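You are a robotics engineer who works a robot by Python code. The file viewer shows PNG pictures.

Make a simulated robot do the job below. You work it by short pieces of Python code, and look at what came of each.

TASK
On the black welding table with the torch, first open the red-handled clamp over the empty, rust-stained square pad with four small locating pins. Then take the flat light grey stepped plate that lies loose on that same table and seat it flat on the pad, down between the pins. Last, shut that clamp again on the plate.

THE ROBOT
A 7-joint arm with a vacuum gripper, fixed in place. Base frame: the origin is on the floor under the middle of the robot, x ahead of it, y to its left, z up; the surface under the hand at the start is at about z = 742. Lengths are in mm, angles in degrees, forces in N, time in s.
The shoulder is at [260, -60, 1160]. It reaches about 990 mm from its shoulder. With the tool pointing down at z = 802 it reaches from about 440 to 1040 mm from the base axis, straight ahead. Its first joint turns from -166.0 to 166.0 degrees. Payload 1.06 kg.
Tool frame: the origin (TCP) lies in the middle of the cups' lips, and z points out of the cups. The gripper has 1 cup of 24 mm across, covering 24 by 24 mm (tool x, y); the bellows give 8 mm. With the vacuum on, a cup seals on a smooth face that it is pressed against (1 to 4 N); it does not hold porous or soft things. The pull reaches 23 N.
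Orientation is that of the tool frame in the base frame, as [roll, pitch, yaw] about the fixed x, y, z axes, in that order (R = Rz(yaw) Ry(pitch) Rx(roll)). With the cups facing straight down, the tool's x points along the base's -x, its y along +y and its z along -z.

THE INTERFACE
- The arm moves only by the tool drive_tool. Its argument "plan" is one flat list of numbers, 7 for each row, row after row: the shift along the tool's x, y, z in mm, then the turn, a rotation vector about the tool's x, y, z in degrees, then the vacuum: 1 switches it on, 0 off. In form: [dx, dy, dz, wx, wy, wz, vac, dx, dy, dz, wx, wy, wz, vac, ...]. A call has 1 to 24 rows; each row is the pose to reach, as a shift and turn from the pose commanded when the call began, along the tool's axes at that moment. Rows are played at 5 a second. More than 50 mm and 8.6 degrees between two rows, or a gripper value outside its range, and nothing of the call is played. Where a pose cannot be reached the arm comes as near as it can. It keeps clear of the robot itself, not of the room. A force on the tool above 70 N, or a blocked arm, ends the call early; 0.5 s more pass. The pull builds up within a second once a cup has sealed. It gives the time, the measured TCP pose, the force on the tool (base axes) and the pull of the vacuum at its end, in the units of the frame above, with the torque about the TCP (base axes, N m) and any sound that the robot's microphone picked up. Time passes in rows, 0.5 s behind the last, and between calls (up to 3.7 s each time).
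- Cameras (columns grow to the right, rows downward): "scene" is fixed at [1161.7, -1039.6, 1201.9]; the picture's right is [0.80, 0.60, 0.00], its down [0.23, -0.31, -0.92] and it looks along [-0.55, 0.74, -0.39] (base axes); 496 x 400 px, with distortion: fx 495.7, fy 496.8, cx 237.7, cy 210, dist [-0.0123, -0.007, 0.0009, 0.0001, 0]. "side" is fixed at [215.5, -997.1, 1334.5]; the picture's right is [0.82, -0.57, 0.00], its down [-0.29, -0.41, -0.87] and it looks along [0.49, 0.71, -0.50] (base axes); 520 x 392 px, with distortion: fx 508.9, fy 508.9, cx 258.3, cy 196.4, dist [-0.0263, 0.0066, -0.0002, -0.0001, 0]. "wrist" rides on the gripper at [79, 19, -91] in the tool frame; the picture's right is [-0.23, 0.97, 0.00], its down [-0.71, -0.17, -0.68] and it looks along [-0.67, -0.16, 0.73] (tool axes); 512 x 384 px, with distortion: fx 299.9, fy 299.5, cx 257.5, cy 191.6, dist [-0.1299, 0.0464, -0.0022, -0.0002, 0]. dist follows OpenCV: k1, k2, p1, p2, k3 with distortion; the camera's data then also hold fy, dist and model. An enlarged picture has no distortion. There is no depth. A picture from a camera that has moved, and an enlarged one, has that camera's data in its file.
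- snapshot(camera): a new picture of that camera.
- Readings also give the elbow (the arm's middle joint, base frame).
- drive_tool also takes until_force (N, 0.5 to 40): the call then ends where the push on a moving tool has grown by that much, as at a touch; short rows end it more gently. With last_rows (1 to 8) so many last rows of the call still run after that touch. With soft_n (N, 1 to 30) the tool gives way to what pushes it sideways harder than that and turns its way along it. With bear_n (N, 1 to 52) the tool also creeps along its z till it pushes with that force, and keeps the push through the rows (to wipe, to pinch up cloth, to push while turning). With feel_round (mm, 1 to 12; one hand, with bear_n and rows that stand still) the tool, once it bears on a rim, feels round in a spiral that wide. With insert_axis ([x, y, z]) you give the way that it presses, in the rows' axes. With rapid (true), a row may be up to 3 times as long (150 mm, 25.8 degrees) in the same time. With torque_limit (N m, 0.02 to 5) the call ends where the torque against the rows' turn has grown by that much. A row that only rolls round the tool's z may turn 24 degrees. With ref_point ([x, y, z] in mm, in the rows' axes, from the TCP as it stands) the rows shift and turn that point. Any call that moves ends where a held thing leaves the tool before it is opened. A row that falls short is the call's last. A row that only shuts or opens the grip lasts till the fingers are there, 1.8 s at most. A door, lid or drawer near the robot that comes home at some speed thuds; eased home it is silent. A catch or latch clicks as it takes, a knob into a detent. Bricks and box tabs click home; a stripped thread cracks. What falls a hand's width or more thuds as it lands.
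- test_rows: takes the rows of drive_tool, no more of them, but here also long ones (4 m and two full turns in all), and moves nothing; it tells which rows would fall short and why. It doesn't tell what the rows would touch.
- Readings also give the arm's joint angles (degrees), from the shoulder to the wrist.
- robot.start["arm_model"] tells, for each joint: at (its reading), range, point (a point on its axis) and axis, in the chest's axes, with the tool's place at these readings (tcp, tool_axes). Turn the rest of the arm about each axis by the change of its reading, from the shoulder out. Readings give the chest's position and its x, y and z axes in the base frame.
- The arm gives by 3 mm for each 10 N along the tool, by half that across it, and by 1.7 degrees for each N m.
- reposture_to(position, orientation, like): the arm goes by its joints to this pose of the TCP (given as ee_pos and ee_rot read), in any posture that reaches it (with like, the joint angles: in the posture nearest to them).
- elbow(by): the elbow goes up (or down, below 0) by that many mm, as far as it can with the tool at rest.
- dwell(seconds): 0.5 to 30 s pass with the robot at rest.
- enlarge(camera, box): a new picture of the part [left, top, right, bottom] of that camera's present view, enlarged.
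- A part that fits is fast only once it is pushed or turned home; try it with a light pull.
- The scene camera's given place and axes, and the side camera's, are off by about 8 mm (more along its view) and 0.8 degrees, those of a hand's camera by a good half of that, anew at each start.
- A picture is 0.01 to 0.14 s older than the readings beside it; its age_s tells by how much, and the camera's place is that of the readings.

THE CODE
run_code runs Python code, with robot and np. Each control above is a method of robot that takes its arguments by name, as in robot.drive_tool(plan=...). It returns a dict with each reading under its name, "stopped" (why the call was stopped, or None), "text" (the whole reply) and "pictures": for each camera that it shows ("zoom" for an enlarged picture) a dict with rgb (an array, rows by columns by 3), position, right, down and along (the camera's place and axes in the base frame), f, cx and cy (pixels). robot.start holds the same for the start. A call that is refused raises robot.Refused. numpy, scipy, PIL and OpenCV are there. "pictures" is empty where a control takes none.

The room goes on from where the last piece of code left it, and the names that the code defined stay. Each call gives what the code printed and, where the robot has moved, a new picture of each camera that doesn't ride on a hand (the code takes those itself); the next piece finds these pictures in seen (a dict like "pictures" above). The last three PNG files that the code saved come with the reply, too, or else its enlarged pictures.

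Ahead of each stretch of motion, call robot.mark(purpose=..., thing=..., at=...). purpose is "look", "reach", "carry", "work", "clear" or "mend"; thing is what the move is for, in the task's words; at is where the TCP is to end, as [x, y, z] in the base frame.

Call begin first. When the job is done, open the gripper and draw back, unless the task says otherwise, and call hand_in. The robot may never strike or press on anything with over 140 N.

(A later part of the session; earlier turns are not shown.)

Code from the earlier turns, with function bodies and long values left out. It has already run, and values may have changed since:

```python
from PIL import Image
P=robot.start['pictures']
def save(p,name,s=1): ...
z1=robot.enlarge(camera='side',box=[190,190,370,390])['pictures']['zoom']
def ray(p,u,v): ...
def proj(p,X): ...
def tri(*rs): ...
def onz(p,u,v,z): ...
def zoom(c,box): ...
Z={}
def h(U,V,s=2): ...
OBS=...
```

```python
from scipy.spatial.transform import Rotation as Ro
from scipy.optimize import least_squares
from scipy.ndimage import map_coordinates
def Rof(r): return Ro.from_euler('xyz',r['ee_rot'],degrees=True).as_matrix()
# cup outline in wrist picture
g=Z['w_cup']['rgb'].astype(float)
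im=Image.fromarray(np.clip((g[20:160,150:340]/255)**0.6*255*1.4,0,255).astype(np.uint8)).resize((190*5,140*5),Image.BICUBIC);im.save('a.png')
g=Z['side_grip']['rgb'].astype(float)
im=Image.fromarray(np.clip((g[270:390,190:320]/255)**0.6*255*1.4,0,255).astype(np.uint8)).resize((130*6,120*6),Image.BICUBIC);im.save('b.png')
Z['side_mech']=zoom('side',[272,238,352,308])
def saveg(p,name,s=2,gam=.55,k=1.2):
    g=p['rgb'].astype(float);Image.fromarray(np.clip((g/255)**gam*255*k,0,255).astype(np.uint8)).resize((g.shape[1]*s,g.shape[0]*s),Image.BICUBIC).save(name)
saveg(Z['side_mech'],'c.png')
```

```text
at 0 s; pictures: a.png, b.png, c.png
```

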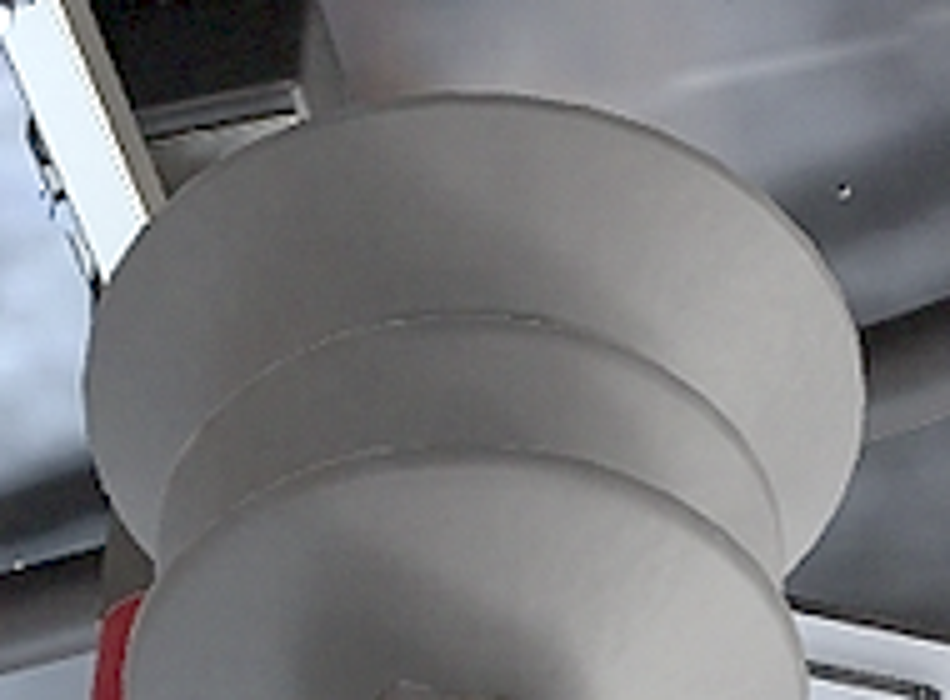

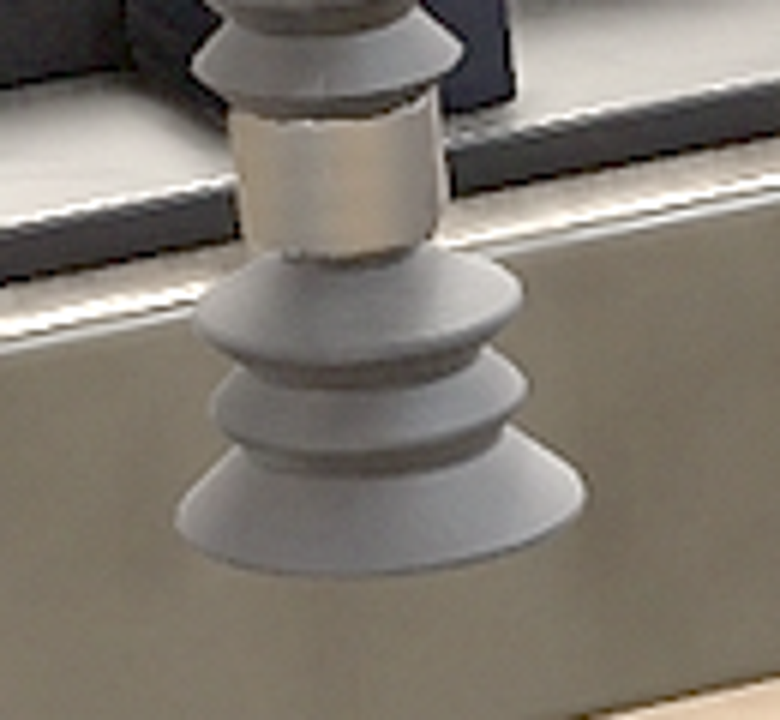

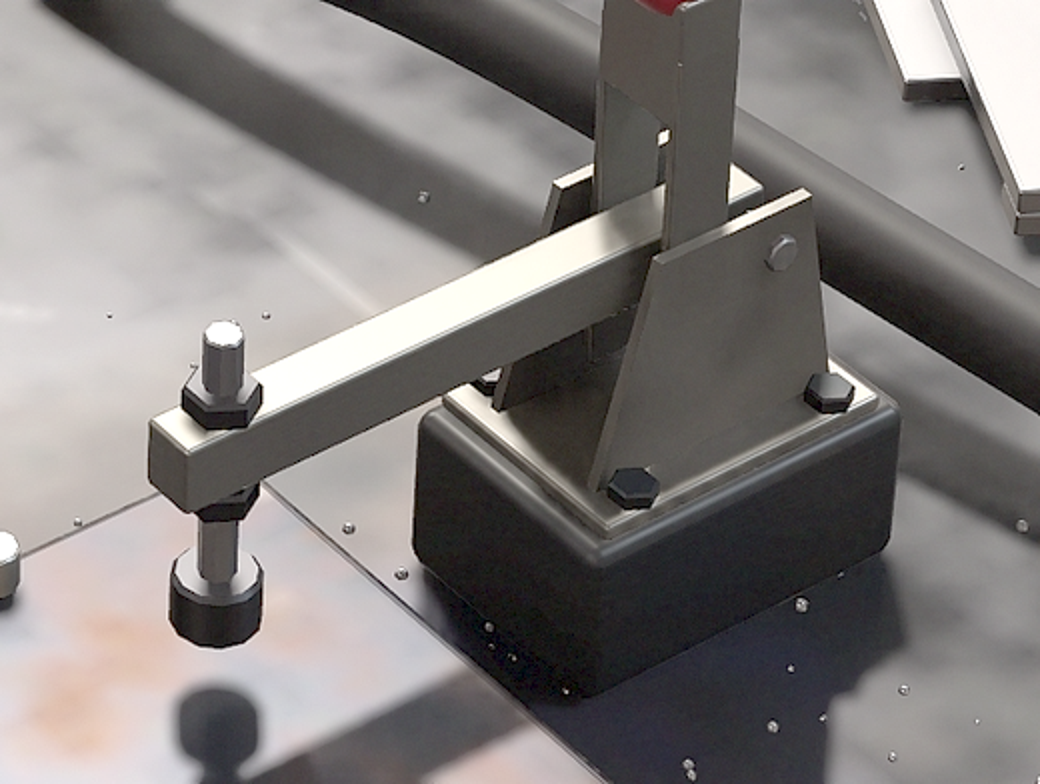

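```python
CAM={};POSE={}
def reg(name,p,cam,r=None):
    Z[name]=p;CAM[name]=cam
    if cam=='wrist': POSE[name]=(np.array(r['ee_pos']),Rof(r))
for k in list(Z): reg(k,Z[k],'wrist' if k.startswith('w_') else 'scene' if k.startswith('scene') else 'side',robot.start)
ci={'scene':0,'side':1,'wrist':2}
def corr(p,c):
    M=np.c_[p['right'],p['down'],p['along']]
    U,_,Vt=np.linalg.svd(M);M=U@Vt
    q=dict(p);q['position']=np.array(p['position'])+M@c[:3]
    M2=M@Ro.from_rotvec(np.radians(c[3:6])).as_matrix()
    q['right'],q['down'],q['along']=M2.T
    return q
cupw=[(84,390),(100,290),(165,205),(230,155),(310,118),(460,92),(600,106),(700,143),(790,210),(845,295),(866,390),(850,480),(810,555),(105,500),(140,555)]
cupw=[((u+.5)/5-.5+150,(v+.5)/5-.5+20) for u,v in cupw]
cups=((381+.5)/6-.5+190,(508+.5)/6-.5+270)
KNOWN=[('side_grip',cups,np.array(robot.start['ee_pos'])+[0,0,.4])]
OBS['htop'].append(('w_cup',350,441))
SAMEZ=[['A','B','C','D'],['L1','L2','L3','L4'],['U1','U2','U3','U4'],['b1','b2'],['pc1','pc2','pc4']]
LOOSE={'htop':4,'pc1':4,'pc2':4,'pc4':4,'bb':2}
EXTRA=[]
def BA(verbose=True):
    names=list(OBS);X0=np.array([tri(*[ray(Z[c],*h(u,v)) for c,u,v in OBS[k]])[0] for k in names])
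    def res(x):
        C=x[:18].reshape(3,6);X=dict(zip(names,x[18:].reshape(-1,3)));r=[]
        Q={k:corr(Z[k],C[ci[CAM[k]]]) for k in used}
        for k in names:
            for c,u,v in OBS[k]:
                dist=np.linalg.norm(X[k]-Q[c]['position']);mmpp=dist/Q[c]['f']
                sg=np.hypot(.5*mmpp,.15)*LOOSE.get(k,1)
                r+=list((proj(Q[c],X[k])[0]-h(u,v))*mmpp/sg)
        for c,uv,Xk in KNOWN: r+=list((proj(Q[c],Xk)[0]-uv)*np.linalg.norm(Xk-Q[c]['position'])/Q[c]['f']/.7)
        t,R=POSE['w_cup']
        for u,v in cupw:
            o,d=ray(Q['w_cup'],u,v);o=R.T@(o-t);d=R.T@d;p=o+d*(-.3-o[2])/d[2];r.append((np.hypot(*p[:2])-12)/.3)
        for g in SAMEZ:
            m=np.mean([X[k][2] for k in g]);r+=[(X[k][2]-m)/.1 for k in g]
        for i,(s,a) in enumerate([(5,.5),(5,.5),(3,.3)]): r+=list(C[i,:3]/[s,s,s*1.5])+list(C[i,3:]/a)
        for f in EXTRA: r+=list(np.atleast_1d(f(X)))
        return np.array(r)
    used={c for k in names for c,_,_ in OBS[k]}|{c for c,_,_ in KNOWN}|{'w_cup'}
    s=least_squares(res,np.r_[np.zeros(18),X0.ravel()])
    cov=np.linalg.inv(s.jac.T@s.jac);sd=np.sqrt(np.diag(cov))
    global CC,XX
    CC=s.x[:18].reshape(3,6);XX=dict(zip(names,s.x[18:].reshape(-1,3)))
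    if verbose:
        print('cost',s.cost,len(s.fun),len(s.x));print(CC.round(2));i=0
        for j,k in enumerate(names):
            n=2*len(OBS[k]);print(k,XX[k].round(1),sd[18+3*j:21+3*j].round(1),np.abs(s.fun[i:i+n]).max().round(1));i+=n
        print(s.fun[i:].round(1))
def Q(k): return corr(Z[k],CC[ci[CAM[k]]])
np.set_printoptions(suppress=True,linewidth=150)
BA()
```

```text
cost 26.82374165041798 166 84
[[-2.79  4.23 12.3  -0.3  -0.63 -0.01]
 [-4.3  -0.94  6.73 -0.28 -0.19  0.1 ]
 [ 2.44  1.16 13.64  0.12  0.02 -0.06]]
A [ 529.4 -453.5  771.6] [1.  1.1 2.1] 0.7
B [ 598.3 -453.7  771.6] [1.2 1.1 2.1] 0.9
C [ 489.5 -547.5  771.6] [0.9 1.2 2.1] 1.0
D [ 568.5 -582.5  771.5] [1.2 1.4 2.1] 0.8
sp [ 613.3 -488.6  827.3] [1.3 1.1 1.8] 0.4
bb [ 480.3 -375.2  799.3] [0.9 1.  2.1] 0.6
tb [ 647.3 -321.5  752. ] [1.5 1.3 2.3] 0.8
L1 [ 854.2 -355.9  749.2] [2.6 1.7 2.3] 0.3
L2 [ 973.1 -424.5  749.1] [3.2 2.  2.3] 0.9
L3 [ 933.5 -492.6  749.2] [2.9 1.9 2.3] 0.2
L4 [ 815.  -423.2  749.2] [2.3 1.6 2.3] 0.1
U1 [ 838.6 -403.2  754. ] [2.4 1.6 2.3] 1.9
U2 [ 939.5 -462.6  754.1] [3.  1.9 2.3] 1.2
U3 [ 905.5 -521.4  754.1] [2.8 1.9 2.3] 0.8
U4 [ 804.  -462.4  754.1] [2.2 1.5 2.3] 0.2
piv [ 708.9 -502.5  808. ] [1.8 1.4 1.9] 0.3
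htop [ 694.  -488.5  920.5] [1.8 1.5 1.6] 0.4
b1 [ 678.7 -505.1  780.4] [1.6 1.3 2.1] 0.2
b2 [ 718.8 -505.4  780.4] [1.8 1.4 2.1] 0.2
pc1 [ 482.6 -585.4  763.8] [1.2 1.5 2.2] 0.7
pc2 [ 646.1 -585.1  763.8] [1.7 1.7 2.2] 0.2
pc4 [ 482.2 -450.4  763.8] [1.1 1.3 2.2] 0.7
[-1.2 -1.1  0.1  0.4  0.   0.1  0.1  0.2  0.6  0.8  0.7  0.3  0.3  0.5  1.2  1.2  1.6  0.3  0.  -0.  -0.3  0.1 -0.3  0.1  0.1 -0.5  0.5  0.1 -0.1
 -0.   0.  -0.  -0.   0.  -0.6  0.8  1.6 -0.6 -1.3 -0.  -0.9 -0.2  0.9 -0.6 -0.4  0.2  0.8  0.4  3.   0.4  0.1 -0.2]
at 0 s; pictures: none, as the robot has not moved
```

```python
def onplane(p,u,v,ax,val):
    o,d=ray(p,u,v);return o+d*(val-o[ax])/d[ax]
def onvert(p,u,v,xy):
    o,d=ray(p,u,v);t=((np.array(xy[:2])-o[:2])@d[:2])/(d[:2]@d[:2]);return o+d*t
for uv in [(222,333),(216,577),(216,618)]: print('spindle',onvert(Q('side_mech'),*h(*uv),XX['sp']))
print('foot front bottom',[(z,(np.linalg.norm(onz(Q('side_mech'),*h(215,647),z)[:2]-XX['sp'][:2])).round(1)) for z in (769,772,774,776,778,780)])
print('foot width',np.linalg.norm(onz(Q('side_mech'),*h(170,580),785)-onz(Q('side_mech'),*h(263,580),785)))
print('pin width',np.linalg.norm(onz(Q('side_pad'),*h(304.5,552),770)-onz(Q('side_pad'),*h(342,552),770)),np.linalg.norm(onz(Q('scene_pad'),*h(264.5,470),770)-onz(Q('scene_pad'),*h(300.5,470),770)))
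a=np.linspace(0,6.28,100);c=np.array(robot.start['ee_pos'])+12*np.c_[np.cos(a),np.sin(a),0*a];pp=proj(Q('side_grip'),c);print('cup px',np.ptp(pp[:,0]),411/6)
# handle
print('fork bottom',onplane(Q('side_mech'),*h(592,363),1,-488.5+7))
for uv in [(668,245),(728,222),(680,5),(742,5)]: print('fork',onplane(Q('side_mech'),*h(*uv),1,-488.5-10))
for uv in [(660,264),(810,195),(598,488)]: print('cheek',onplane(Q('side_mech'),*h(*uv),1,-501.5))
print('arm tip',onplane(Q('side_mech'),*h(189,450),1,-494),onplane(Q('side_mech'),*h(189,513),1,-494),onplane(Q('side_mech'),*h(150,420),1,-483))
print('grip low',tri(ray(Q('side_clamp'),*h(597,288)),ray(Q('scene_clamp'),*h(513,313))),tri(ray(Q('side_clamp'),*h(562,304)),ray(Q('scene_clamp'),*h(477,302))))
a=tri(ray(Q('side_o'),*h(822,440)),ray(Q('scene_o'),*h(578,195)));b=tri(ray(Q('side_o'),*h(948,587)),ray(Q('scene_o'),*h(452,520)))
print(a,b);d=a[0]-b[0];print(np.degrees(np.arccos(d[2]/np.linalg.norm(d))),np.linalg.norm(d))
# gripper profile
for n,uv in dict(lip=(507,708),b1=(503,672),b2=(499,642),nutlo=(495,620),nuthi=(492,575),b3=(488,557),b4=(478,490),bodylo=(468,425),bodyhi=(447,190),fl=(437,150)).items():
    print(n,(onvert(Q('side_grip'),*h(*uv),robot.start['ee_pos'])-robot.start['ee_pos']).round(1))
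print(24/137)
```

```text
spindle [ 613.12672735 -488.46624864  827.41963451]
spindle [ 613.27726601 -488.5857137   782.51524349]
spindle [ 613.41880259 -488.6981694   774.72868479]
foot front bottom [(769, np.float64(0.3)), (772, np.float64(3.2)), (774, np.float64(5.5)), (776, np.float64(7.8)), (778, np.float64(10.0)), (780, np.float64(12.3))]
foot width 13.488903814974812
pin width 7.975609874901548 8.461806016442514
cup px 66.19172978540053 68.5
fork bottom [ 691.19144689 -481.5         781.74791753]
fork [ 688.83210596 -498.5         816.09442159]
fork [ 700.73614035 -498.5         815.16058765]
fork [ 687.44429535 -498.5         859.93382453]
fork [ 699.80849291 -498.5         854.96065585]
cheek [ 684.62818715 -501.5         816.32245008]
cheek [ 714.31925191 -501.5         816.16321945]
cheek [ 675.50789927 -501.5         778.27624469]
arm tip [ 603.42120998 -494.          814.50773855] [ 603.72457136 -494.          802.880736  ] [ 604.80697083 -483.          811.92251065]
grip low (array([ 700.7, -497.3,  858.3]), [0.2, 0.2]) (array([ 689.3, -497.1,  857.8]), [0.2, 0.2])
(array([1051.2, -539.1,  877.8]), [1.4, 1.4]) (array([1052.6, -590.1,  846.5]), [0.2, 0.2])
58.47111811670665 59.855242042781825
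lip [ 0.7 -0.3 -0.2]
b1 [ 0.8 -0.3  6.7]
b2 [ 0.8 -0.3 12.3]
nutlo [ 0.6 -0.2 16.5]
nuthi [ 1.  -0.4 24.9]
b3 [ 0.7 -0.3 28.2]
b4 [ 0.4 -0.2 40.5]
bodylo [ 0.1 -0.  52.1]
bodyhi [ 1.3 -0.5 92.4]
fl [ 0.5 -0.2 99.1]
0.17518248175182483
at 0 s; pictures: none, as the robot has not moved
```

```python
import inspect
CUPR=12.4
def BA(verbose=True):
    names=list(OBS);X0=np.array([tri(*[ray(Z[c],*h(u,v)) for c,u,v in OBS[k]])[0] for k in names])
    def res(x):
        C=x[:18].reshape(3,6);X=dict(zip(names,x[18:].reshape(-1,3)));r=[]
        Q={k:corr(Z[k],C[ci[CAM[k]]]) for k in used}
        for k in names:
            for c,u,v in OBS[k]:
                dist=np.linalg.norm(X[k]-Q[c]['position']);mmpp=dist/Q[c]['f']
                sg=np.hypot(.5*mmpp,.15 if CAM[c]!='wrist' else .3)*LOOSE.get(k,1)
                r+=list((proj(Q[c],X[k])[0]-h(u,v))*mmpp/sg)
        for c,uv,Xk in KNOWN: r+=list((proj(Q[c],Xk)[0]-uv)*np.linalg.norm(Xk-Q[c]['position'])/Q[c]['f']/.7)
        t,R=POSE['w_cup']
        for u,v in cupw:
            o,d=ray(Q['w_cup'],u,v);o=R.T@(o-t);d=R.T@d;p=o+d*(-.3-o[2])/d[2];r.append((np.hypot(*p[:2])-CUPR)/.5)
        for g in SAMEZ:
            m=np.mean([X[k][2] for k in g]);r+=[(X[k][2]-m)/.1 for k in g]
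        for i,(s,a) in enumerate([(5,.5),(5,.5),(3,.3)]): r+=list(C[i,:3]/[s,s,s*2])+list(C[i,3:]/a)
        for f in EXTRA: r+=list(np.atleast_1d(f(X)))
        return np.array(r)
    used={c for k in names for c,_,_ in OBS[k]}|{c for c,_,_ in KNOWN}|{'w_cup'}
    s=least_squares(res,np.r_[np.zeros(18),X0.ravel()])
    cov=np.linalg.inv(s.jac.T@s.jac);sd=np.sqrt(np.diag(cov))
    global CC,XX
    CC=s.x[:18].reshape(3,6);XX=dict(zip(names,s.x[18:].reshape(-1,3)))
    if verbose:
        print('cost',s.cost,len(s.fun),len(s.x));print(CC.round(2));i=0
        for j,k in enumerate(names):
            n=2*len(OBS[k]);print(k,XX[k].round(1),sd[18+3*j:21+3*j].round(1),np.abs(s.fun[i:i+n]).max().round(1));i+=n
        print(s.fun[i:].round(1))
BA()
R0=np.diag([-1.,1,-1])
def Rpsi(psi): return Ro.from_euler('z',psi,degrees=True).as_matrix()@R0
cmd=[np.array(robot.start['ee_pos']),Rpsi(0)]
def rows(poses,vac):
    out=[]
    for i,(p,R) in enumerate(poses):
        if np.ndim(R)==0: R=Rpsi(R)
        out+=list(cmd[1].T@(np.array(p)-cmd[0]))+list(Ro.from_matrix(cmd[1].T@R).as_rotvec(degrees=True))+[vac[i] if np.ndim(vac) else vac]
    return [float(x) for x in out]
def show(r): print({k:v for k,v in r.items() if k not in('pictures','text','chest position','chest axes')});print(r['text'][:300] if r['stopped'] else '')
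def go(poses,vac,**kw):
    global last
    r=robot.drive_tool(plan=rows(poses,vac),**kw);last=r
    p,R=poses[-1]
    if np.ndim(R)==0: R=Rpsi(R)
    if r['stopped']: cmd[0]=np.array(r['ee_pos']);cmd[1]=Rof(r)
    else: cmd[0]=np.array(p,float);cmd[1]=R
    show(r);return r
def ease(n): t=np.arange(1,n+1)/n;return t*t*(3-2*t)
def bez(pts,s):
    pts=[np.array(p,float) for p in pts]
    while len(pts)>1: pts=[a+(b-a)*s for a,b in zip(pts,pts[1:])]
    return pts[0]
tgt=np.array([XX['htop'][0]-8-12.4-12,XX['htop'][1],XX['htop'][2]-16]);print(tgt)
path=[(bez([cmd[0],tgt+[-50,20,50],tgt],s),75*s) for s in ease(14)]
print(robot.test_rows(plan=rows(path,0))['text'])
robot.mark(purpose='reach',thing='red handle of the clamp over the empty pad',at=[float(x) for x in tgt])
r=go(path,0)
reg('w1',robot.snapshot(camera='wrist')['pictures']['wrist'],'wrist',r);save(Z['w1'],'a.png',2)
for c,n in(('side','b.png'),('scene','c.png')):
    u,v=proj(corr(P[c],CC[ci[c]]),tgt+[15,0,10])[0];reg(c+'_t1',zoom(c,[u-45,v-40,u+45,v+35]),c);save(Z[c+'_t1'],n,2);print(proj(Q(c+'_t1'),r['ee_pos'])*2+.5)
r1=r
```

```text
cost 15.39687813514515 166 84
[[-2.96  4.22  5.93 -0.34 -0.61 -0.05]
 [-3.46  0.57  1.56 -0.2  -0.22  0.1 ]
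 [ 2.57  1.2  10.72  0.11 -0.02 -0.14]]
A [ 528.8 -454.2  770.5] [1.1 1.2 2.5] 0.7
B [ 598.2 -454.3  770.5] [1.4 1.3 2.5] 0.9
C [ 488.6 -549.   770.5] [1.  1.4 2.5] 0.7
D [ 568.2 -584.2  770.5] [1.3 1.7 2.5] 0.7
sp [ 613.2 -489.5  826.6] [1.4 1.3 2.2] 0.1
bb [ 479.2 -375.3  798.2] [1.  1.2 2.4] 0.5
tb [ 647.5 -321.1  750.8] [1.8 1.4 2.7] 1.0
L1 [ 855.8 -355.6  748. ] [3.1 1.8 2.7] 0.3
L2 [ 975.4 -424.7  747.9] [3.9 2.1 2.7] 0.7
L3 [ 935.6 -493.2  748. ] [3.5 2.  2.7] 0.1
L4 [ 816.3 -423.4  748. ] [2.8 1.6 2.7] 0.1
U1 [ 840.  -403.3  752.8] [2.9 1.7 2.7] 1.9
U2 [ 941.7 -462.9  752.9] [3.6 2.  2.7] 1.1
U3 [ 907.3 -522.2  752.9] [3.3 2.  2.7] 0.7
U4 [ 805.2 -462.9  752.9] [2.7 1.7 2.7] 0.2
piv [ 709.5 -503.5  807.2] [2.  1.5 2.3] 0.2
htop [ 694.6 -489.4  920.4] [2.1 1.6 1.8] 0.2
b1 [ 679.1 -506.1  779.4] [1.9 1.5 2.5] 0.2
b2 [ 719.4 -506.4  779.4] [2.1 1.6 2.5] 0.3
pc1 [ 481.7 -587.2  762.7] [1.3 1.8 2.6] 0.5
pc2 [ 646.3 -586.7  762.7] [1.9 2.  2.6] 0.1
pc4 [ 481.2 -451.2  762.8] [1.2 1.5 2.6] 0.6
[ 0.  -0.5 -0.1  0.1 -0.1 -0.1 -0.   0.1  0.3  0.4  0.3  0.1  0.   0.1  0.5  0.6  0.8  0.2 -0.  -0.  -0.2  0.1 -0.2  0.   0.1 -0.5  0.5  0.  -0.1
 -0.   0.  -0.  -0.   0.  -0.6  0.8  0.6 -0.7 -1.2 -0.1 -0.7  0.1  0.2 -0.4 -0.4  0.2  0.9  0.4  1.8  0.4 -0.1 -0.5]
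[ 662.15869059 -489.36684509  904.44445999]
every row is in reach
{'stopped': None, 'clock': 4.0, 'ee_pos': [659.9, -489.8, 906.5], 'ee_rot': [179.8, 0.1, -105.0], 'wrist_force': [-0.2, -0.8, -0.1], 'torque': [0.03, 0.01, 0.02], 'pull': 0.1, 'joint angles': [52.7, 50.5, 16.7, 100.1, -24.1, 33.1, -96.3], 'elbow': [476.9, -327.7, 1392.7], "joints allow a turn about the tool's z of": [330.0, -110.0]}

[[431.90197774 507.37866951]]
[[417.79044662 456.22715341]]
at 4 s; pictures: scene, side, a.png, b.png, c.png
```

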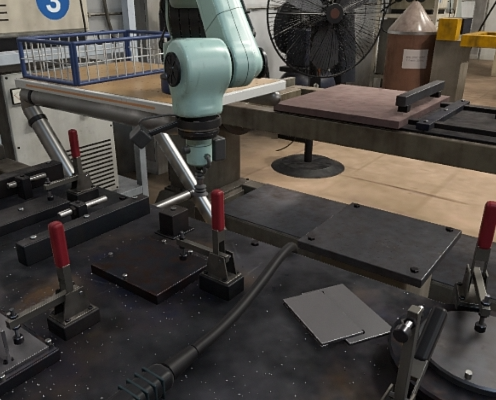

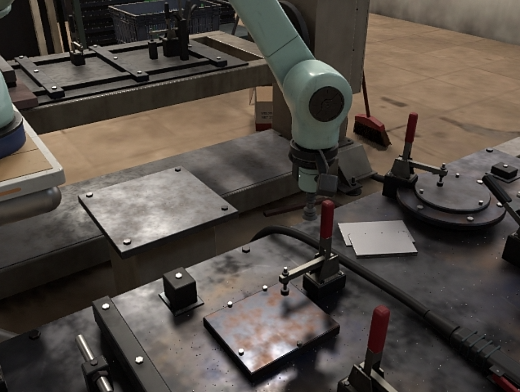

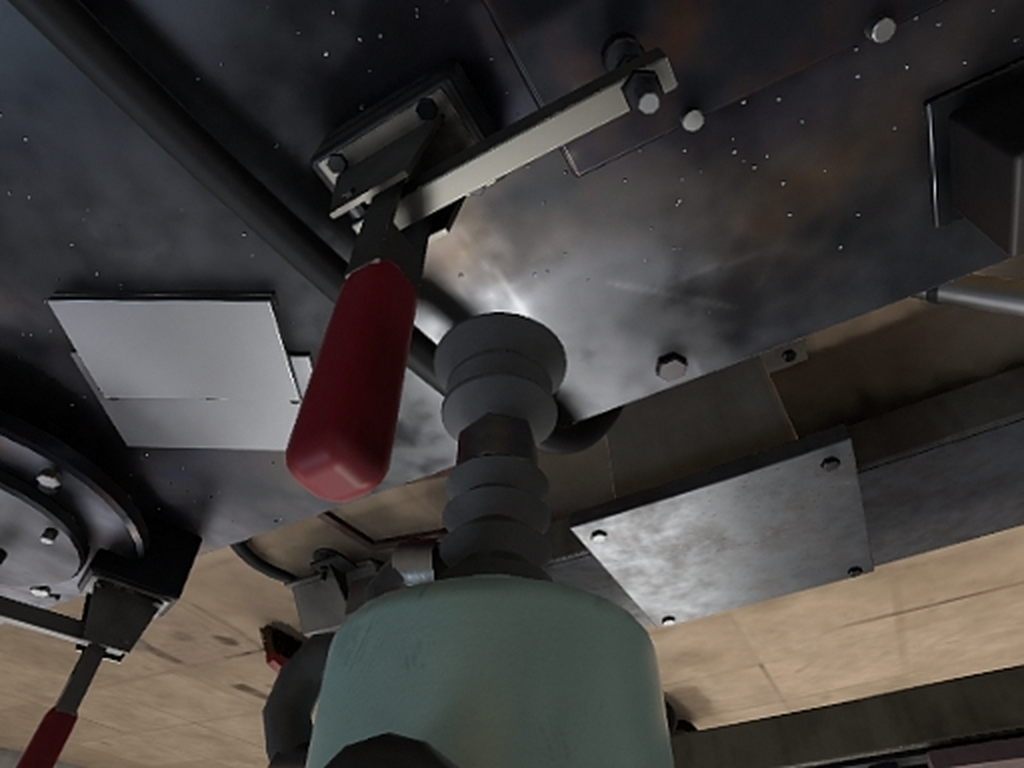

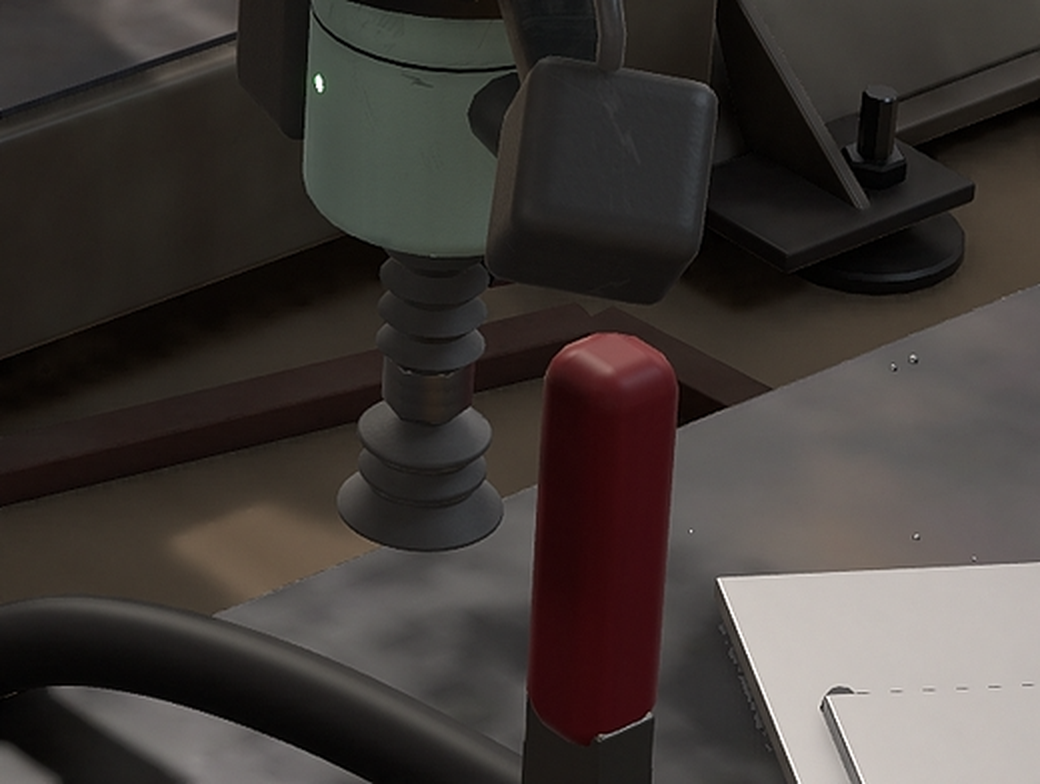

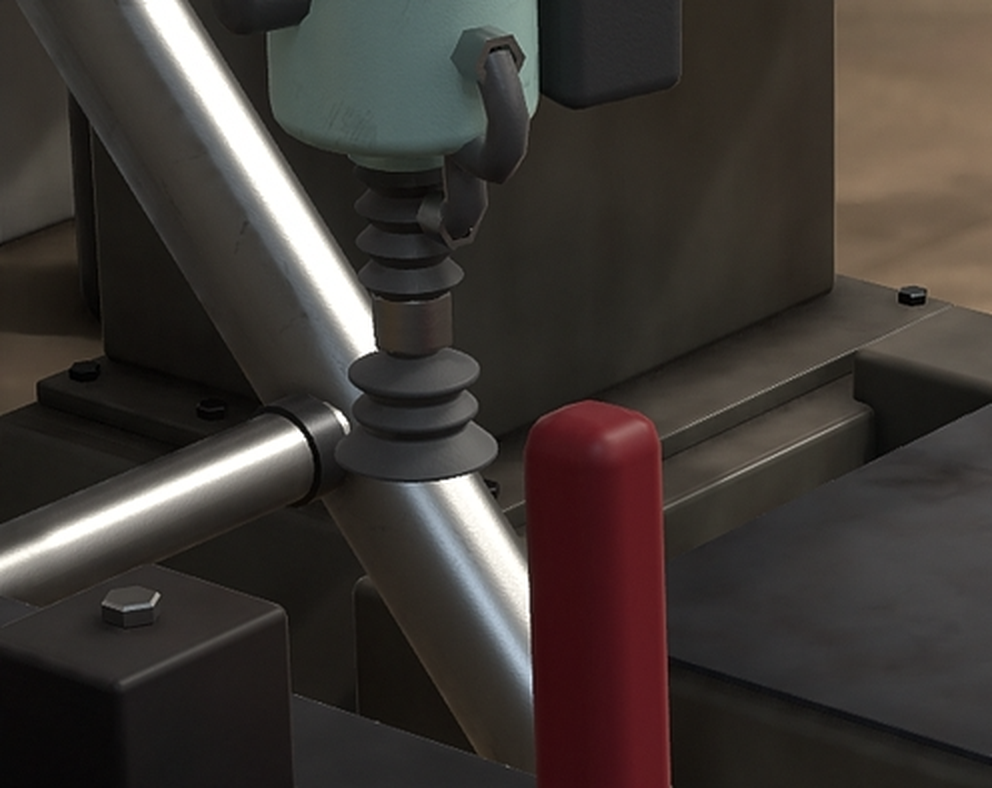

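```python
reg('w1_plate',zoom('wrist',[15,130,165,240]),'wrist',r1);save(Z['w1_plate'],'a.png',2)
reg('w1_pins',zoom('wrist',[280,0,460,110]),'wrist',r1);saveg(Z['w1_pins'],'b.png')
reg('w1_clamp',zoom('wrist',[135,25,360,260]),'wrist',r1);saveg(Z['w1_clamp'],'c.png')
for k in ('w_cup','w1','w1_plate'):
    t,R=POSE[k];print(R.T@(Z[k]['position']-t),R.T@Z[k]['along'],R.T@Z[k]['right'])
am=robot.start['arm_model']
def FK(r):
    T=np.eye(4)
    for q,q0,p,a in zip(r['joint angles'],am['at'],am['point'],am['axis']):
        a=np.array(a)/np.linalg.norm(a);Rj=Ro.from_rotvec(a*np.radians(q-q0)).as_matrix();Tj=np.eye(4);Tj[:3,:3]=Rj;Tj[:3,3]=p-Rj@p;T=T@Tj
    A=np.array(r['chest axes']).T
    return (np.array(r['chest position'])+A@(T@np.r_[am['tcp'],1])[:3]).round(1),Ro.from_matrix(A@T[:3,:3]@np.array(am['tool_axes']).T).as_euler('xyz',degrees=True).round(2)
print(FK(robot.start),FK(r1))
```

```text
[ 79.64052998  19.4        -91.43913815] [-0.66342525 -0.1597      0.73095901] [-0.23590348  0.9717     -0.00178827]
[ 77.92440145  18.93956422 -89.87057675] [-0.66546701 -0.16180635  0.7286022 ] [-0.23549182  0.97186678  0.00090346]
[ 77.92440145  18.93956422 -89.87057675] [-0.66546701 -0.16180635  0.7286022 ] [-0.23549182  0.97186678  0.00090346]
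(array([ 451.7, -380. , 1108.7]), array([ 179.97,    0.02, -179.95])) (array([ 660.5, -487.4,  906.5]), array([ 179.82,    0.02, -105.02]))
at 4 s; pictures: a.png, b.png, c.png
```

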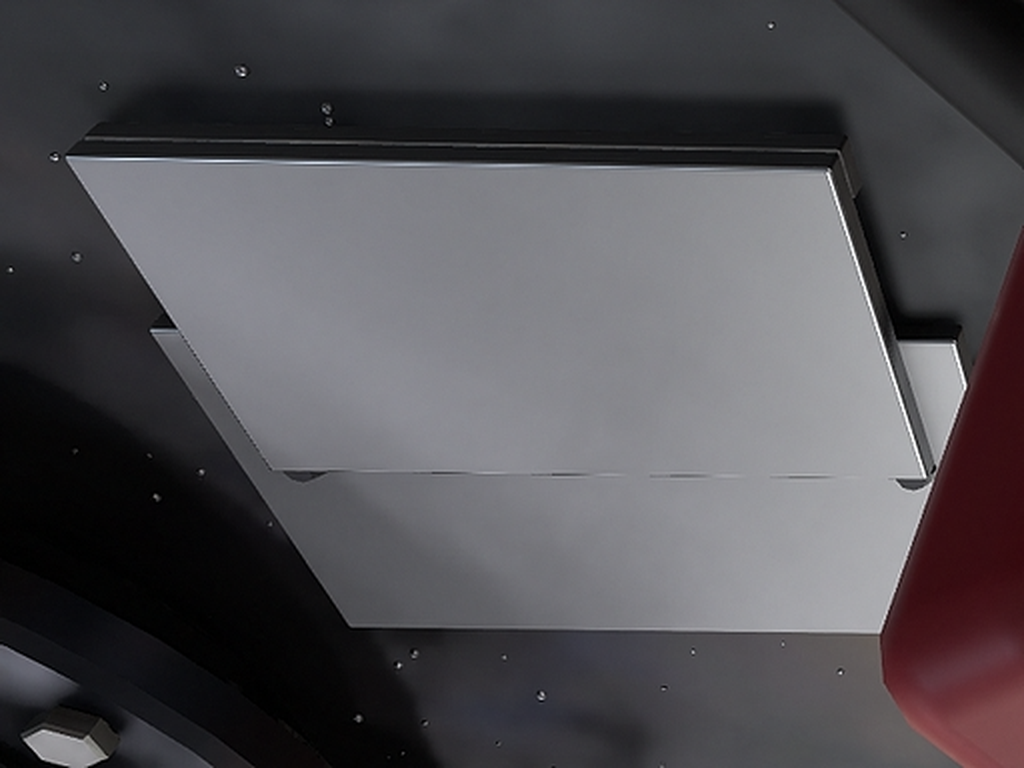

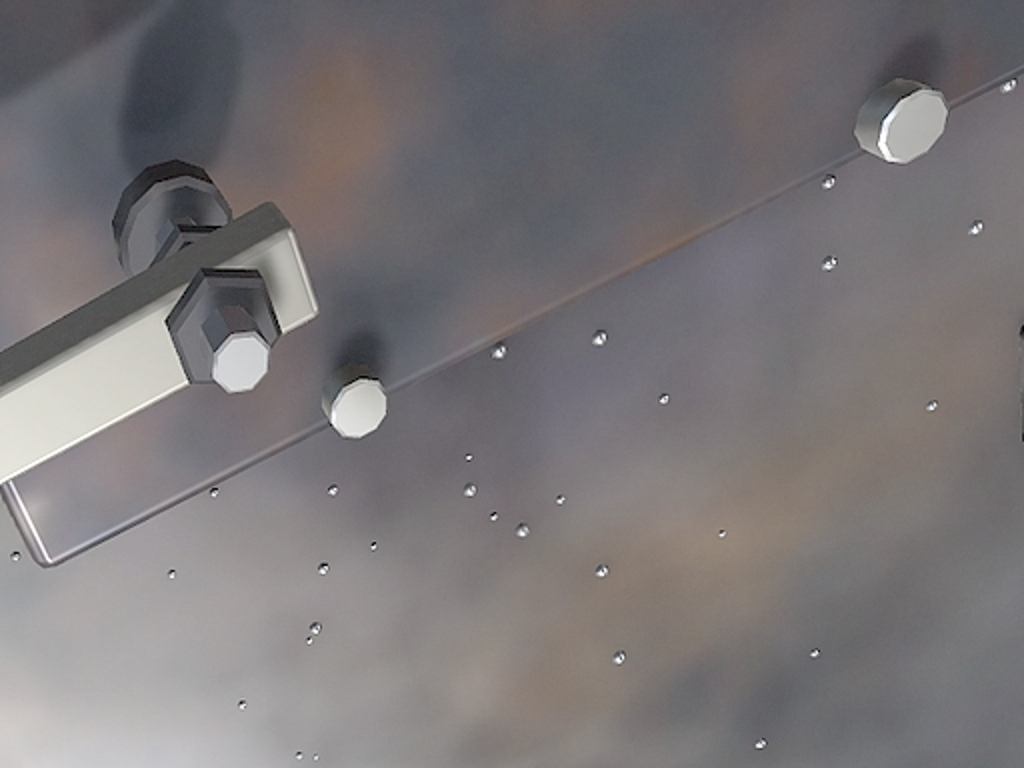

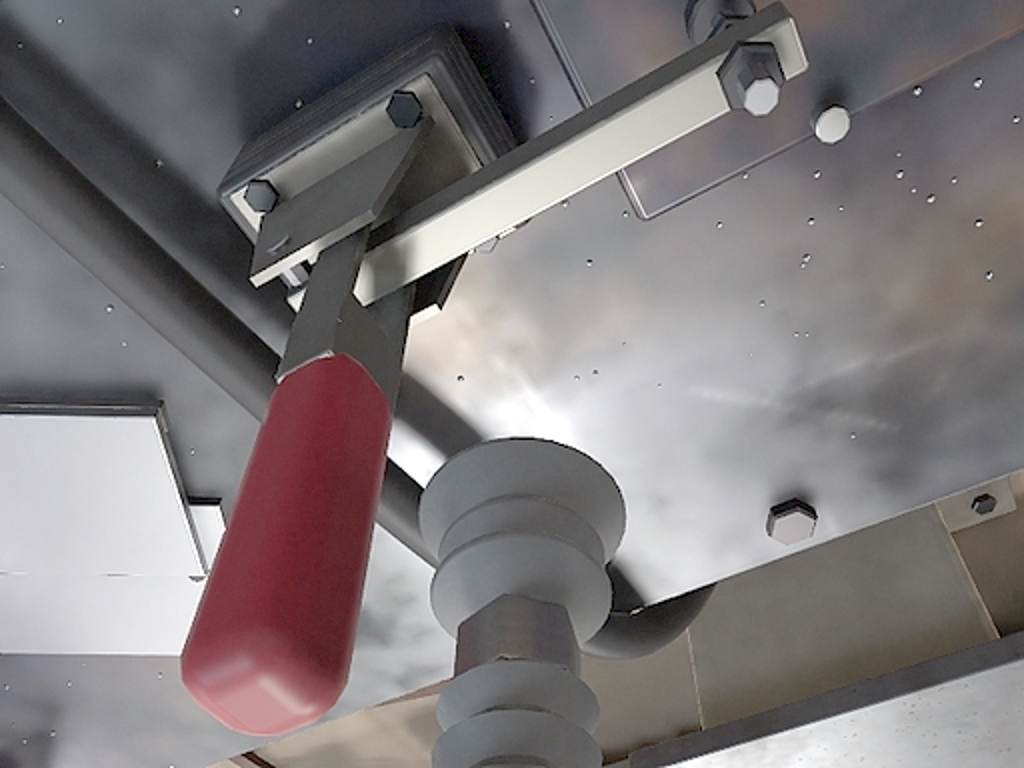

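```python
def orth(M): U,_,Vt=np.linalg.svd(M);return U@Vt
Mm=orth(np.c_[[-0.2357,0.9718,0],np.cross([-0.6645,-0.1608,0.7298],[-0.2357,0.9718,0]),[-0.6645,-0.1608,0.7298]]);pm=np.array([78.9,19.1,-90.8])
ST={};STOF={}
def station(name,r,pic):
    Rc=orth(np.c_[pic['right'],pic['down'],pic['along']])@Mm.T
    f=FK(r);Rf=Ro.from_euler('xyz',f[1],degrees=True).as_matrix()
    R=orth(Rc+Rof(r)+Rf);tc=pic['position']-R@pm
    t=(np.array(r['ee_pos'])+tc+f[0]*.6)/2.6
    ST[name]=(t,R);print('station',name,t.round(1),tc.round(1),f[0],Ro.from_matrix(R).as_euler('xyz',degrees=True).round(2))
station('s0',robot.start,Z['w_cup']);station('s1',r1,Z['w1'])
for k in Z:
    if CAM[k]=='wrist': STOF[k]='s0' if k.startswith('w_') else 's1'
KNOWN=[('side_grip',cups,'s0'),('side_t1',h(420.5,507),'s1'),('scene_t1',h(416.5,452),'s1')]
for k,o in dict(A=('w1_pins',913,127),B=('w1_pins',358,408),sp=('w1_pins',241,362),tb=('w1_clamp',793,526),b1=('w1_clamp',403,111),b2=('w1_clamp',260,197),
  U3=('w1_plate',66,155),U4=('w1_plate',831,167),U1=('w1_plate',927,479),U2=('w1_plate',273,470),L3=('w1_plate',150,329),L4=('w1_plate',955,340),L2=('w1_plate',351,628)).items(): OBS[k].append(o)
def camof(k,C,S):
    if CAM[k]!='wrist': return corr(Z[k],C[ci[CAM[k]]])
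    t,R=S[STOF[k]];q=dict(Z[k]);q['position']=t+R@pm;q['right'],q['down'],q['along']=(R@Mm).T
    return corr(q,C[2])
def BA(verbose=True):
    names=list(OBS);X0=np.array([tri(*[ray(Z[c],*h(u,v)) for c,u,v in OBS[k]])[0] for k in names]);sn=list(ST);n0=18+6*len(sn)
    def stp(x): return {k:(ST[k][0]+d[:3],Ro.from_rotvec(np.radians(d[3:])).as_matrix()@ST[k][1]) for k,d in zip(sn,x[18:n0].reshape(-1,6))}
    def res(x):
        C=x[:18].reshape(3,6);X=dict(zip(names,x[n0:].reshape(-1,3)));r=[];S=stp(x)
        Q={k:camof(k,C,S) for k in used}
        for k in names:
            for c,u,v in OBS[k]:
                dist=np.linalg.norm(X[k]-Q[c]['position']);mmpp=dist/Q[c]['f']
                sg=np.hypot(.5*mmpp,.15)*LOOSE.get(k,1)
                r+=list((proj(Q[c],X[k])[0]-h(u,v))*mmpp/sg)
        for c,uv,s in KNOWN:
            Xk=S[s][0]+[0,0,.4];r+=list((proj(Q[c],Xk)[0]-uv)*np.linalg.norm(Xk-Q[c]['position'])/Q[c]['f']/.35)
        t,R=S['s0']
        for u,v in cupw:
            o,d=ray(Q['w_cup'],u,v);o=R.T@(o-t);d=R.T@d;p=o+d*(-.3-o[2])/d[2];r.append((np.hypot(*p[:2])-CUPR)/.4)
        for g in SAMEZ:
            m=np.mean([X[k][2] for k in g]);r+=[(X[k][2]-m)/.1 for k in g]
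        for i,(s,a) in enumerate([(5,.5),(5,.5),(3,.3)]): r+=list(C[i,:3]/[s,s,s*2])+list(C[i,3:]/a)
        r+=list((x[18:n0].reshape(-1,6)/[.6,.6,.6,.1,.1,.1]).ravel())
        for f in EXTRA: r+=list(np.atleast_1d(f(X)))
        return np.array(r)
    used={c for k in names for c,_,_ in OBS[k]}|{c for c,_,_ in KNOWN}|{'w_cup'}
    s=least_squares(res,np.r_[np.zeros(n0),X0.ravel()])
    cov=np.linalg.inv(s.jac.T@s.jac);sd=np.sqrt(np.diag(cov))
    global CC,XX,SS
    CC=s.x[:18].reshape(3,6);XX=dict(zip(names,s.x[n0:].reshape(-1,3)));SS=stp(s.x)
    if verbose:
        print('cost',s.cost,len(s.fun),len(s.x));print(CC.round(2));i=0
        for k in sn: print(k,SS[k][0].round(1),Ro.from_matrix(SS[k][1]).as_euler('xyz',degrees=True).round(2))
        for j,k in enumerate(names):
            n=2*len(OBS[k]);print(k,XX[k].round(1),sd[n0+3*j:n0+3+3*j].round(1),np.abs(s.fun[i:i+n]).max().round(1));i+=n
        print(s.fun[i:].round(1))
def Q(k): return camof(k,CC,SS)
BA()
```

```text
station s0 [ 452.2 -379.8 1107.8] [ 452.  -379.6 1107.7] [ 451.7 -380.  1108.7] [ 179.95    0.05 -179.99]
station s1 [ 660.2 -488.9  906.1] [ 660.4 -488.9  905.6] [ 660.5 -487.4  906.5] [ 179.83    0.1  -105.  ]
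cost 27.285996193230194 208 96
[[-2.16  3.13 -0.7  -0.45 -0.55 -0.12]
 [-2.92  1.12 -2.4  -0.14 -0.21  0.02]
 [ 2.61  0.86  8.63  0.01  0.12  0.05]]
s0 [ 452.5 -380.  1107.7] [-179.98   -0.03 -179.92]
s1 [ 660.  -488.8  906.2] [ 179.76    0.18 -105.08]
A [ 529.7 -454.1  769.2] [0.6 0.6 0.8] 0.9
B [ 599.6 -454.3  769.2] [0.6 0.6 0.8] 1.2
C [ 489.3 -549.5  769.2] [0.6 0.7 0.8] 0.8
D [ 569.3 -584.9  769.2] [0.7 0.7 0.8] 0.4
sp [ 614.5 -489.7  825.8] [0.5 0.6 0.7] 0.2
bb [ 479.7 -374.7  796.9] [0.7 0.8 1. ] 0.4
tb [ 649.3 -320.   749.2] [0.7 0.8 0.9] 1.3
L1 [ 858.9 -354.6  746.9] [1.1 1.  1. ] 0.3
L2 [ 979.6 -423.9  746.9] [1.3 1.2 1. ] 1.1
L3 [ 939.2 -492.9  746.9] [1.2 1.1 1. ] 0.7
L4 [ 819.1 -423.1  746.9] [0.9 0.8 1. ] 0.5
U1 [ 843.  -402.6  751.8] [1.  0.9 0.9] 2.0
U2 [ 945.4 -462.5  751.9] [1.2 1.1 1. ] 1.1
U3 [ 910.7 -522.3  751.8] [1.1 1.  0.9] 1.1
U4 [ 807.7 -462.7  751.8] [0.9 0.8 0.9] 0.8
piv [ 711.4 -503.6  806.4] [0.7 0.7 0.8] 0.1
htop [ 696.1 -489.5  920.4] [1.1 1.1 1. ] 0.3
b1 [ 681.2 -506.3  778.5] [0.6 0.6 0.8] 1.0
b2 [ 721.3 -506.5  778.5] [0.7 0.7 0.8] 0.5
pc1 [ 482.3 -587.9  761.4] [1.  1.1 1. ] 0.6
pc2 [ 647.9 -587.4  761.4] [1.1 1.1 1. ] 0.2
pc4 [ 481.9 -451.1  761.4] [0.9 1.1 1. ] 0.5
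[ 0.2 -0.3 -0.3 -1.  -0.3 -0.5  0.1  0.3 -0.1 -0.1 -0.1 -0.   0.3  0.5  0.5  0.3  0.4  0.7  1.4  1.1  1.6  0.2 -0.  -0.1 -0.1  0.  -0.1  0.1 -0.
 -0.5  0.7  0.1 -0.3  0.1 -0.1 -0.   0.   0.  -0.4  0.6 -0.1 -0.9 -1.1 -0.2 -0.6  0.2 -0.2 -0.3 -0.4  0.   0.9  0.3  1.4  0.   0.4  0.2  0.5 -0.2
 -0.  -0.7  0.7  0.7 -0.4  0.2  0.1  0.9  0.5 -0.7]
at 4 s; pictures: none, as the robot has not moved
```

```python
cmd[0]=SS['s1'][0].copy()
Hx,Hy,Hz=696.3,-489.8,786.
def openp(th,r=119):
    t=np.radians(th);return np.array([Hx+r*np.sin(t)-8*np.cos(t)-12,Hy,Hz+r*np.cos(t)+8*np.sin(t)])
path=[(np.array([668,-489.5,905.5]),75)]+[(openp(t),75) for t in np.linspace(0,52,22)]
robot.mark(purpose='work',thing='red-handled clamp: push its handle back to open it',at=[float(x) for x in path[-1][0]])
r=go(path,0,until_force=38);print(path[-1])
def look(tag,ctr,w=65,hh=55):
    for c,n in(('side','b.png'),('scene','c.png')):
        u,v=proj(corr(P[c],CC[ci[c]]),ctr)[0];reg(c+'_'+tag,zoom(c,[u-w,v-hh,u+w,v+hh]),c);saveg(Z[c+'_'+tag],n,2,.75,1.1)
look('t2',[720,-490,850],75,60)
reg('w2',robot.snapshot(camera='wrist')['pictures']['wrist'],'wrist',r);save(Z['w2'],'a.png',2);r2=r
```

```text
{'stopped': None, 'clock': 9.3, 'ee_pos': [773.5, -491.2, 865.6], 'ee_rot': [179.8, 0.1, -105.0], 'wrist_force': [-1.3, -0.1, -0.2], 'torque': [-0.01, 0.0, 0.02], 'pull': 0.1, 'joint angles': [45.7, 63.2, 19.0, 79.0, -25.6, 42.2, -92.2], 'elbow': [538.6, -326.7, 1314.1], "joints allow a turn about the tool's z of": [310.0, -100.0]}

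(array([ 773.14798788, -489.8       ,  865.56780159]), 75)
at 9 s; pictures: scene, side, b.png, c.png, a.png
```

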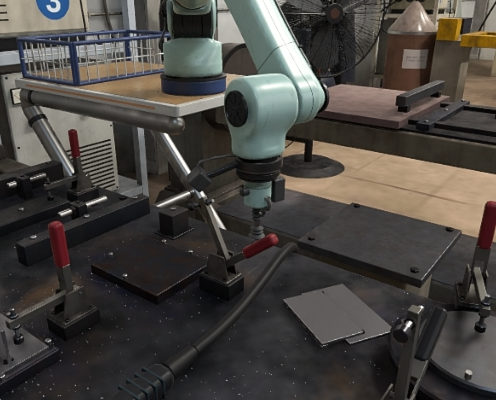

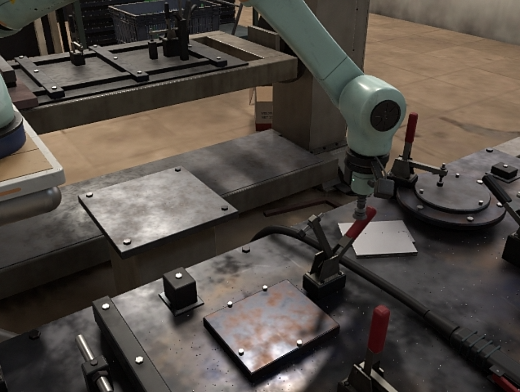

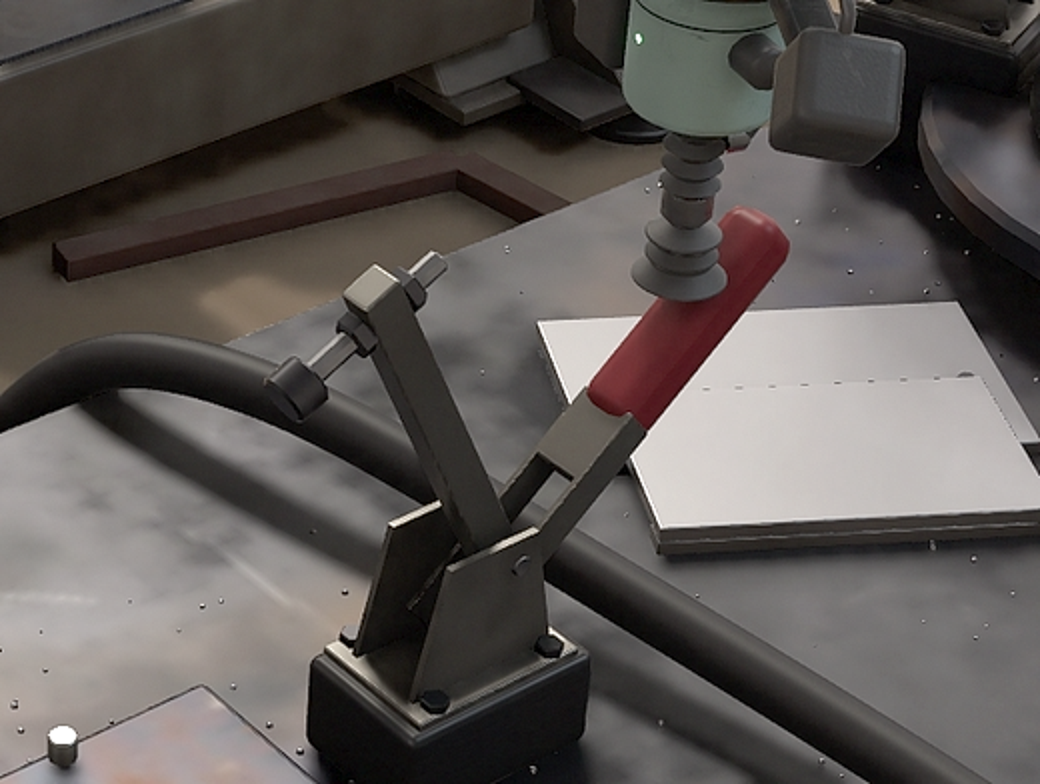

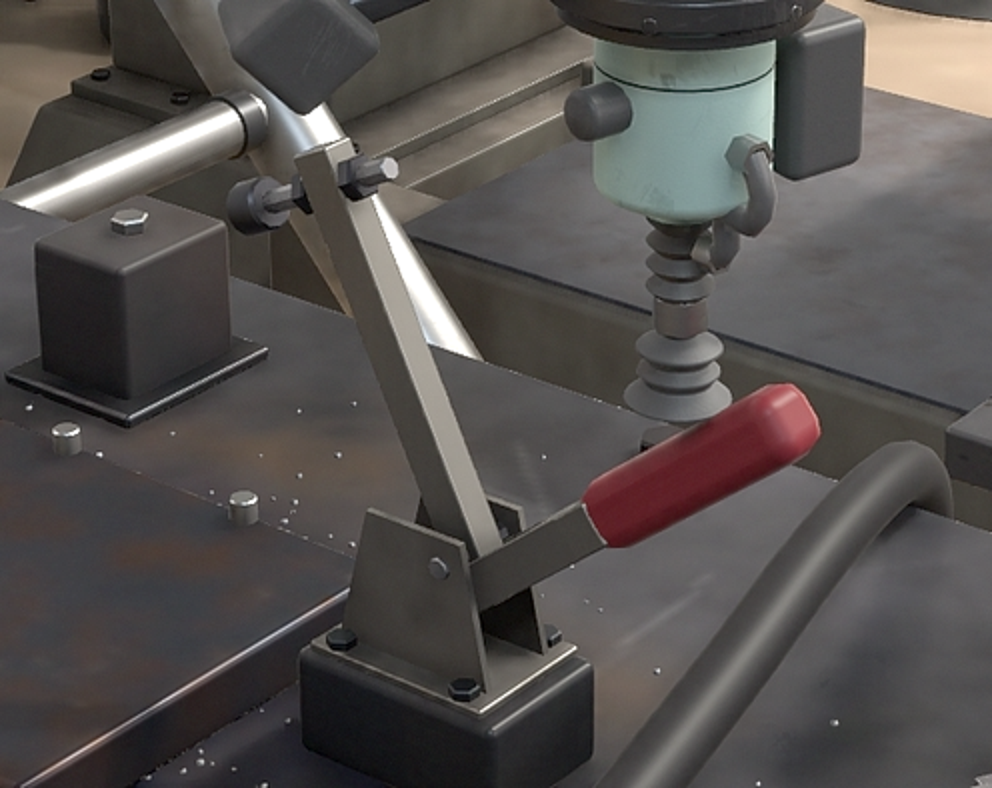

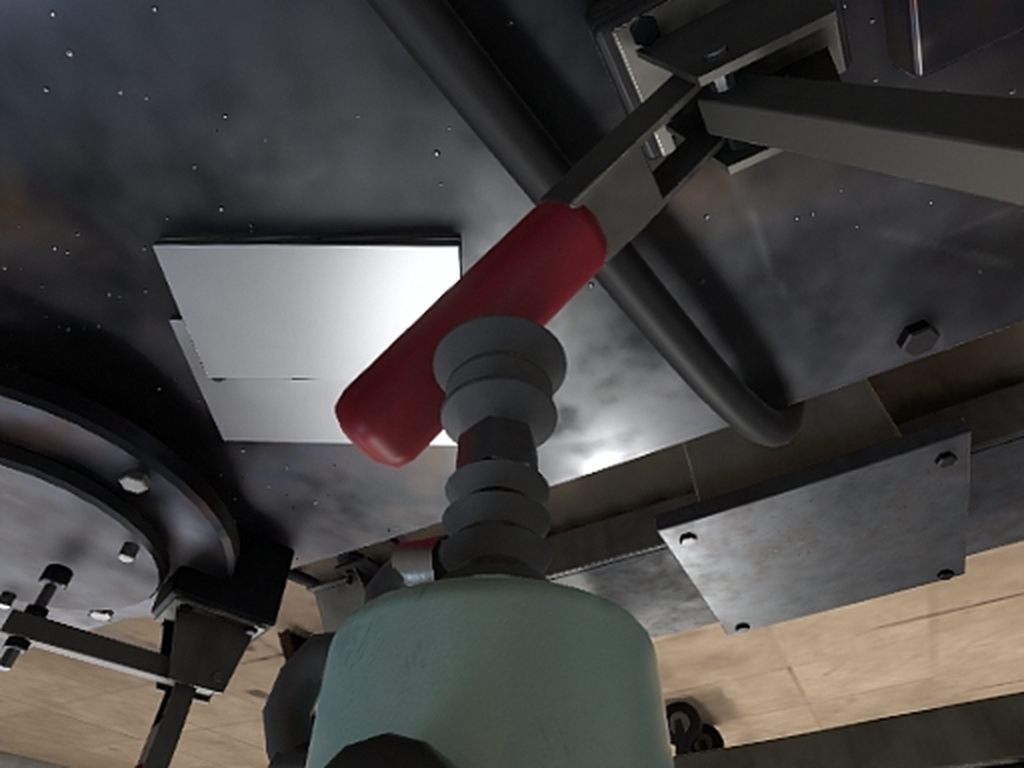

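```python
def T2(tag,a,b): return tri(ray(Q('side_'+tag),*h(*a)),ray(Q('scene_'+tag),*h(*b)))
sp2=T2('t2',(438,261),(388,168));print(sp2)
def ang(v): return np.degrees(np.arctan2(v[0],v[2]))
print('arm',ang(sp2[0]-XX['piv'])-ang(XX['sp']-XX['piv']))
g0=tri(ray(Q('side_clamp'),*h(597,288)),ray(Q('scene_clamp'),*h(513,313)));g1=tri(ray(Q('side_clamp'),*h(562,304)),ray(Q('scene_clamp'),*h(477,302)))
G0=T2('t2',(646,431),(607,546));G1=T2('t2',(630,414),(583,503));ht=T2('t2',(765,222),(803,412));print(g0,g1,G0,G1,ht)
e1=onplane(Q('scene_t2'),*h(471,567),1,-499);e2=onplane(Q('scene_t2'),*h(583,503),1,-499);print('handle',ang(e2-e1))
def f(x):
    t=np.radians(x[2]);M=np.array([[np.cos(t),np.sin(t)],[-np.sin(t),np.cos(t)]])
    return np.r_[np.concatenate([M@(a[[0,2]]-x[:2])+x[:2]-b[[0,2]] for a,b in((g0[0],G0[0]),(g1[0],G1[0]),(XX['htop'],ht[0]))]),x[0]-696.3]
s=least_squares(f,[696,786,50]);print(s.x,s.fun)
station('s2',r2,Z['w2']);print(T2('t2',(679,276),(677,402)))
```

```text
(array([ 686.5, -489.9,  901.9]), [0.1, 0.1])
arm 64.05276469409017
(array([ 702.9, -498.5,  857.4]), [0.0, 0.0]) (array([ 691.4, -498.3,  856.9]), [0.0, 0.0]) (array([ 758.6, -497.7,  826.3]), [0.2, 0.2]) (array([ 751.4, -497.9,  835.2]), [0.1, 0.1]) (array([ 805.6, -488.2,  871.1]), [0.6, 0.6])
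handle 49.96647162188914
[697.86160102 782.34756486  50.89344639] [ 0.6784027  -0.52168616  0.23662302 -0.81336441 -1.69582624 -0.30585689  1.56160102]
station s2 [ 773.9 -490.2  865.7] [ 774.5 -490.4  866.1] [ 773.7 -488.1  865.3] [ 179.81    0.16 -105.03]
(array([ 773. , -490.1,  865.7]), [0.5, 0.5])
at 9 s; pictures: none, as the robot has not moved
```

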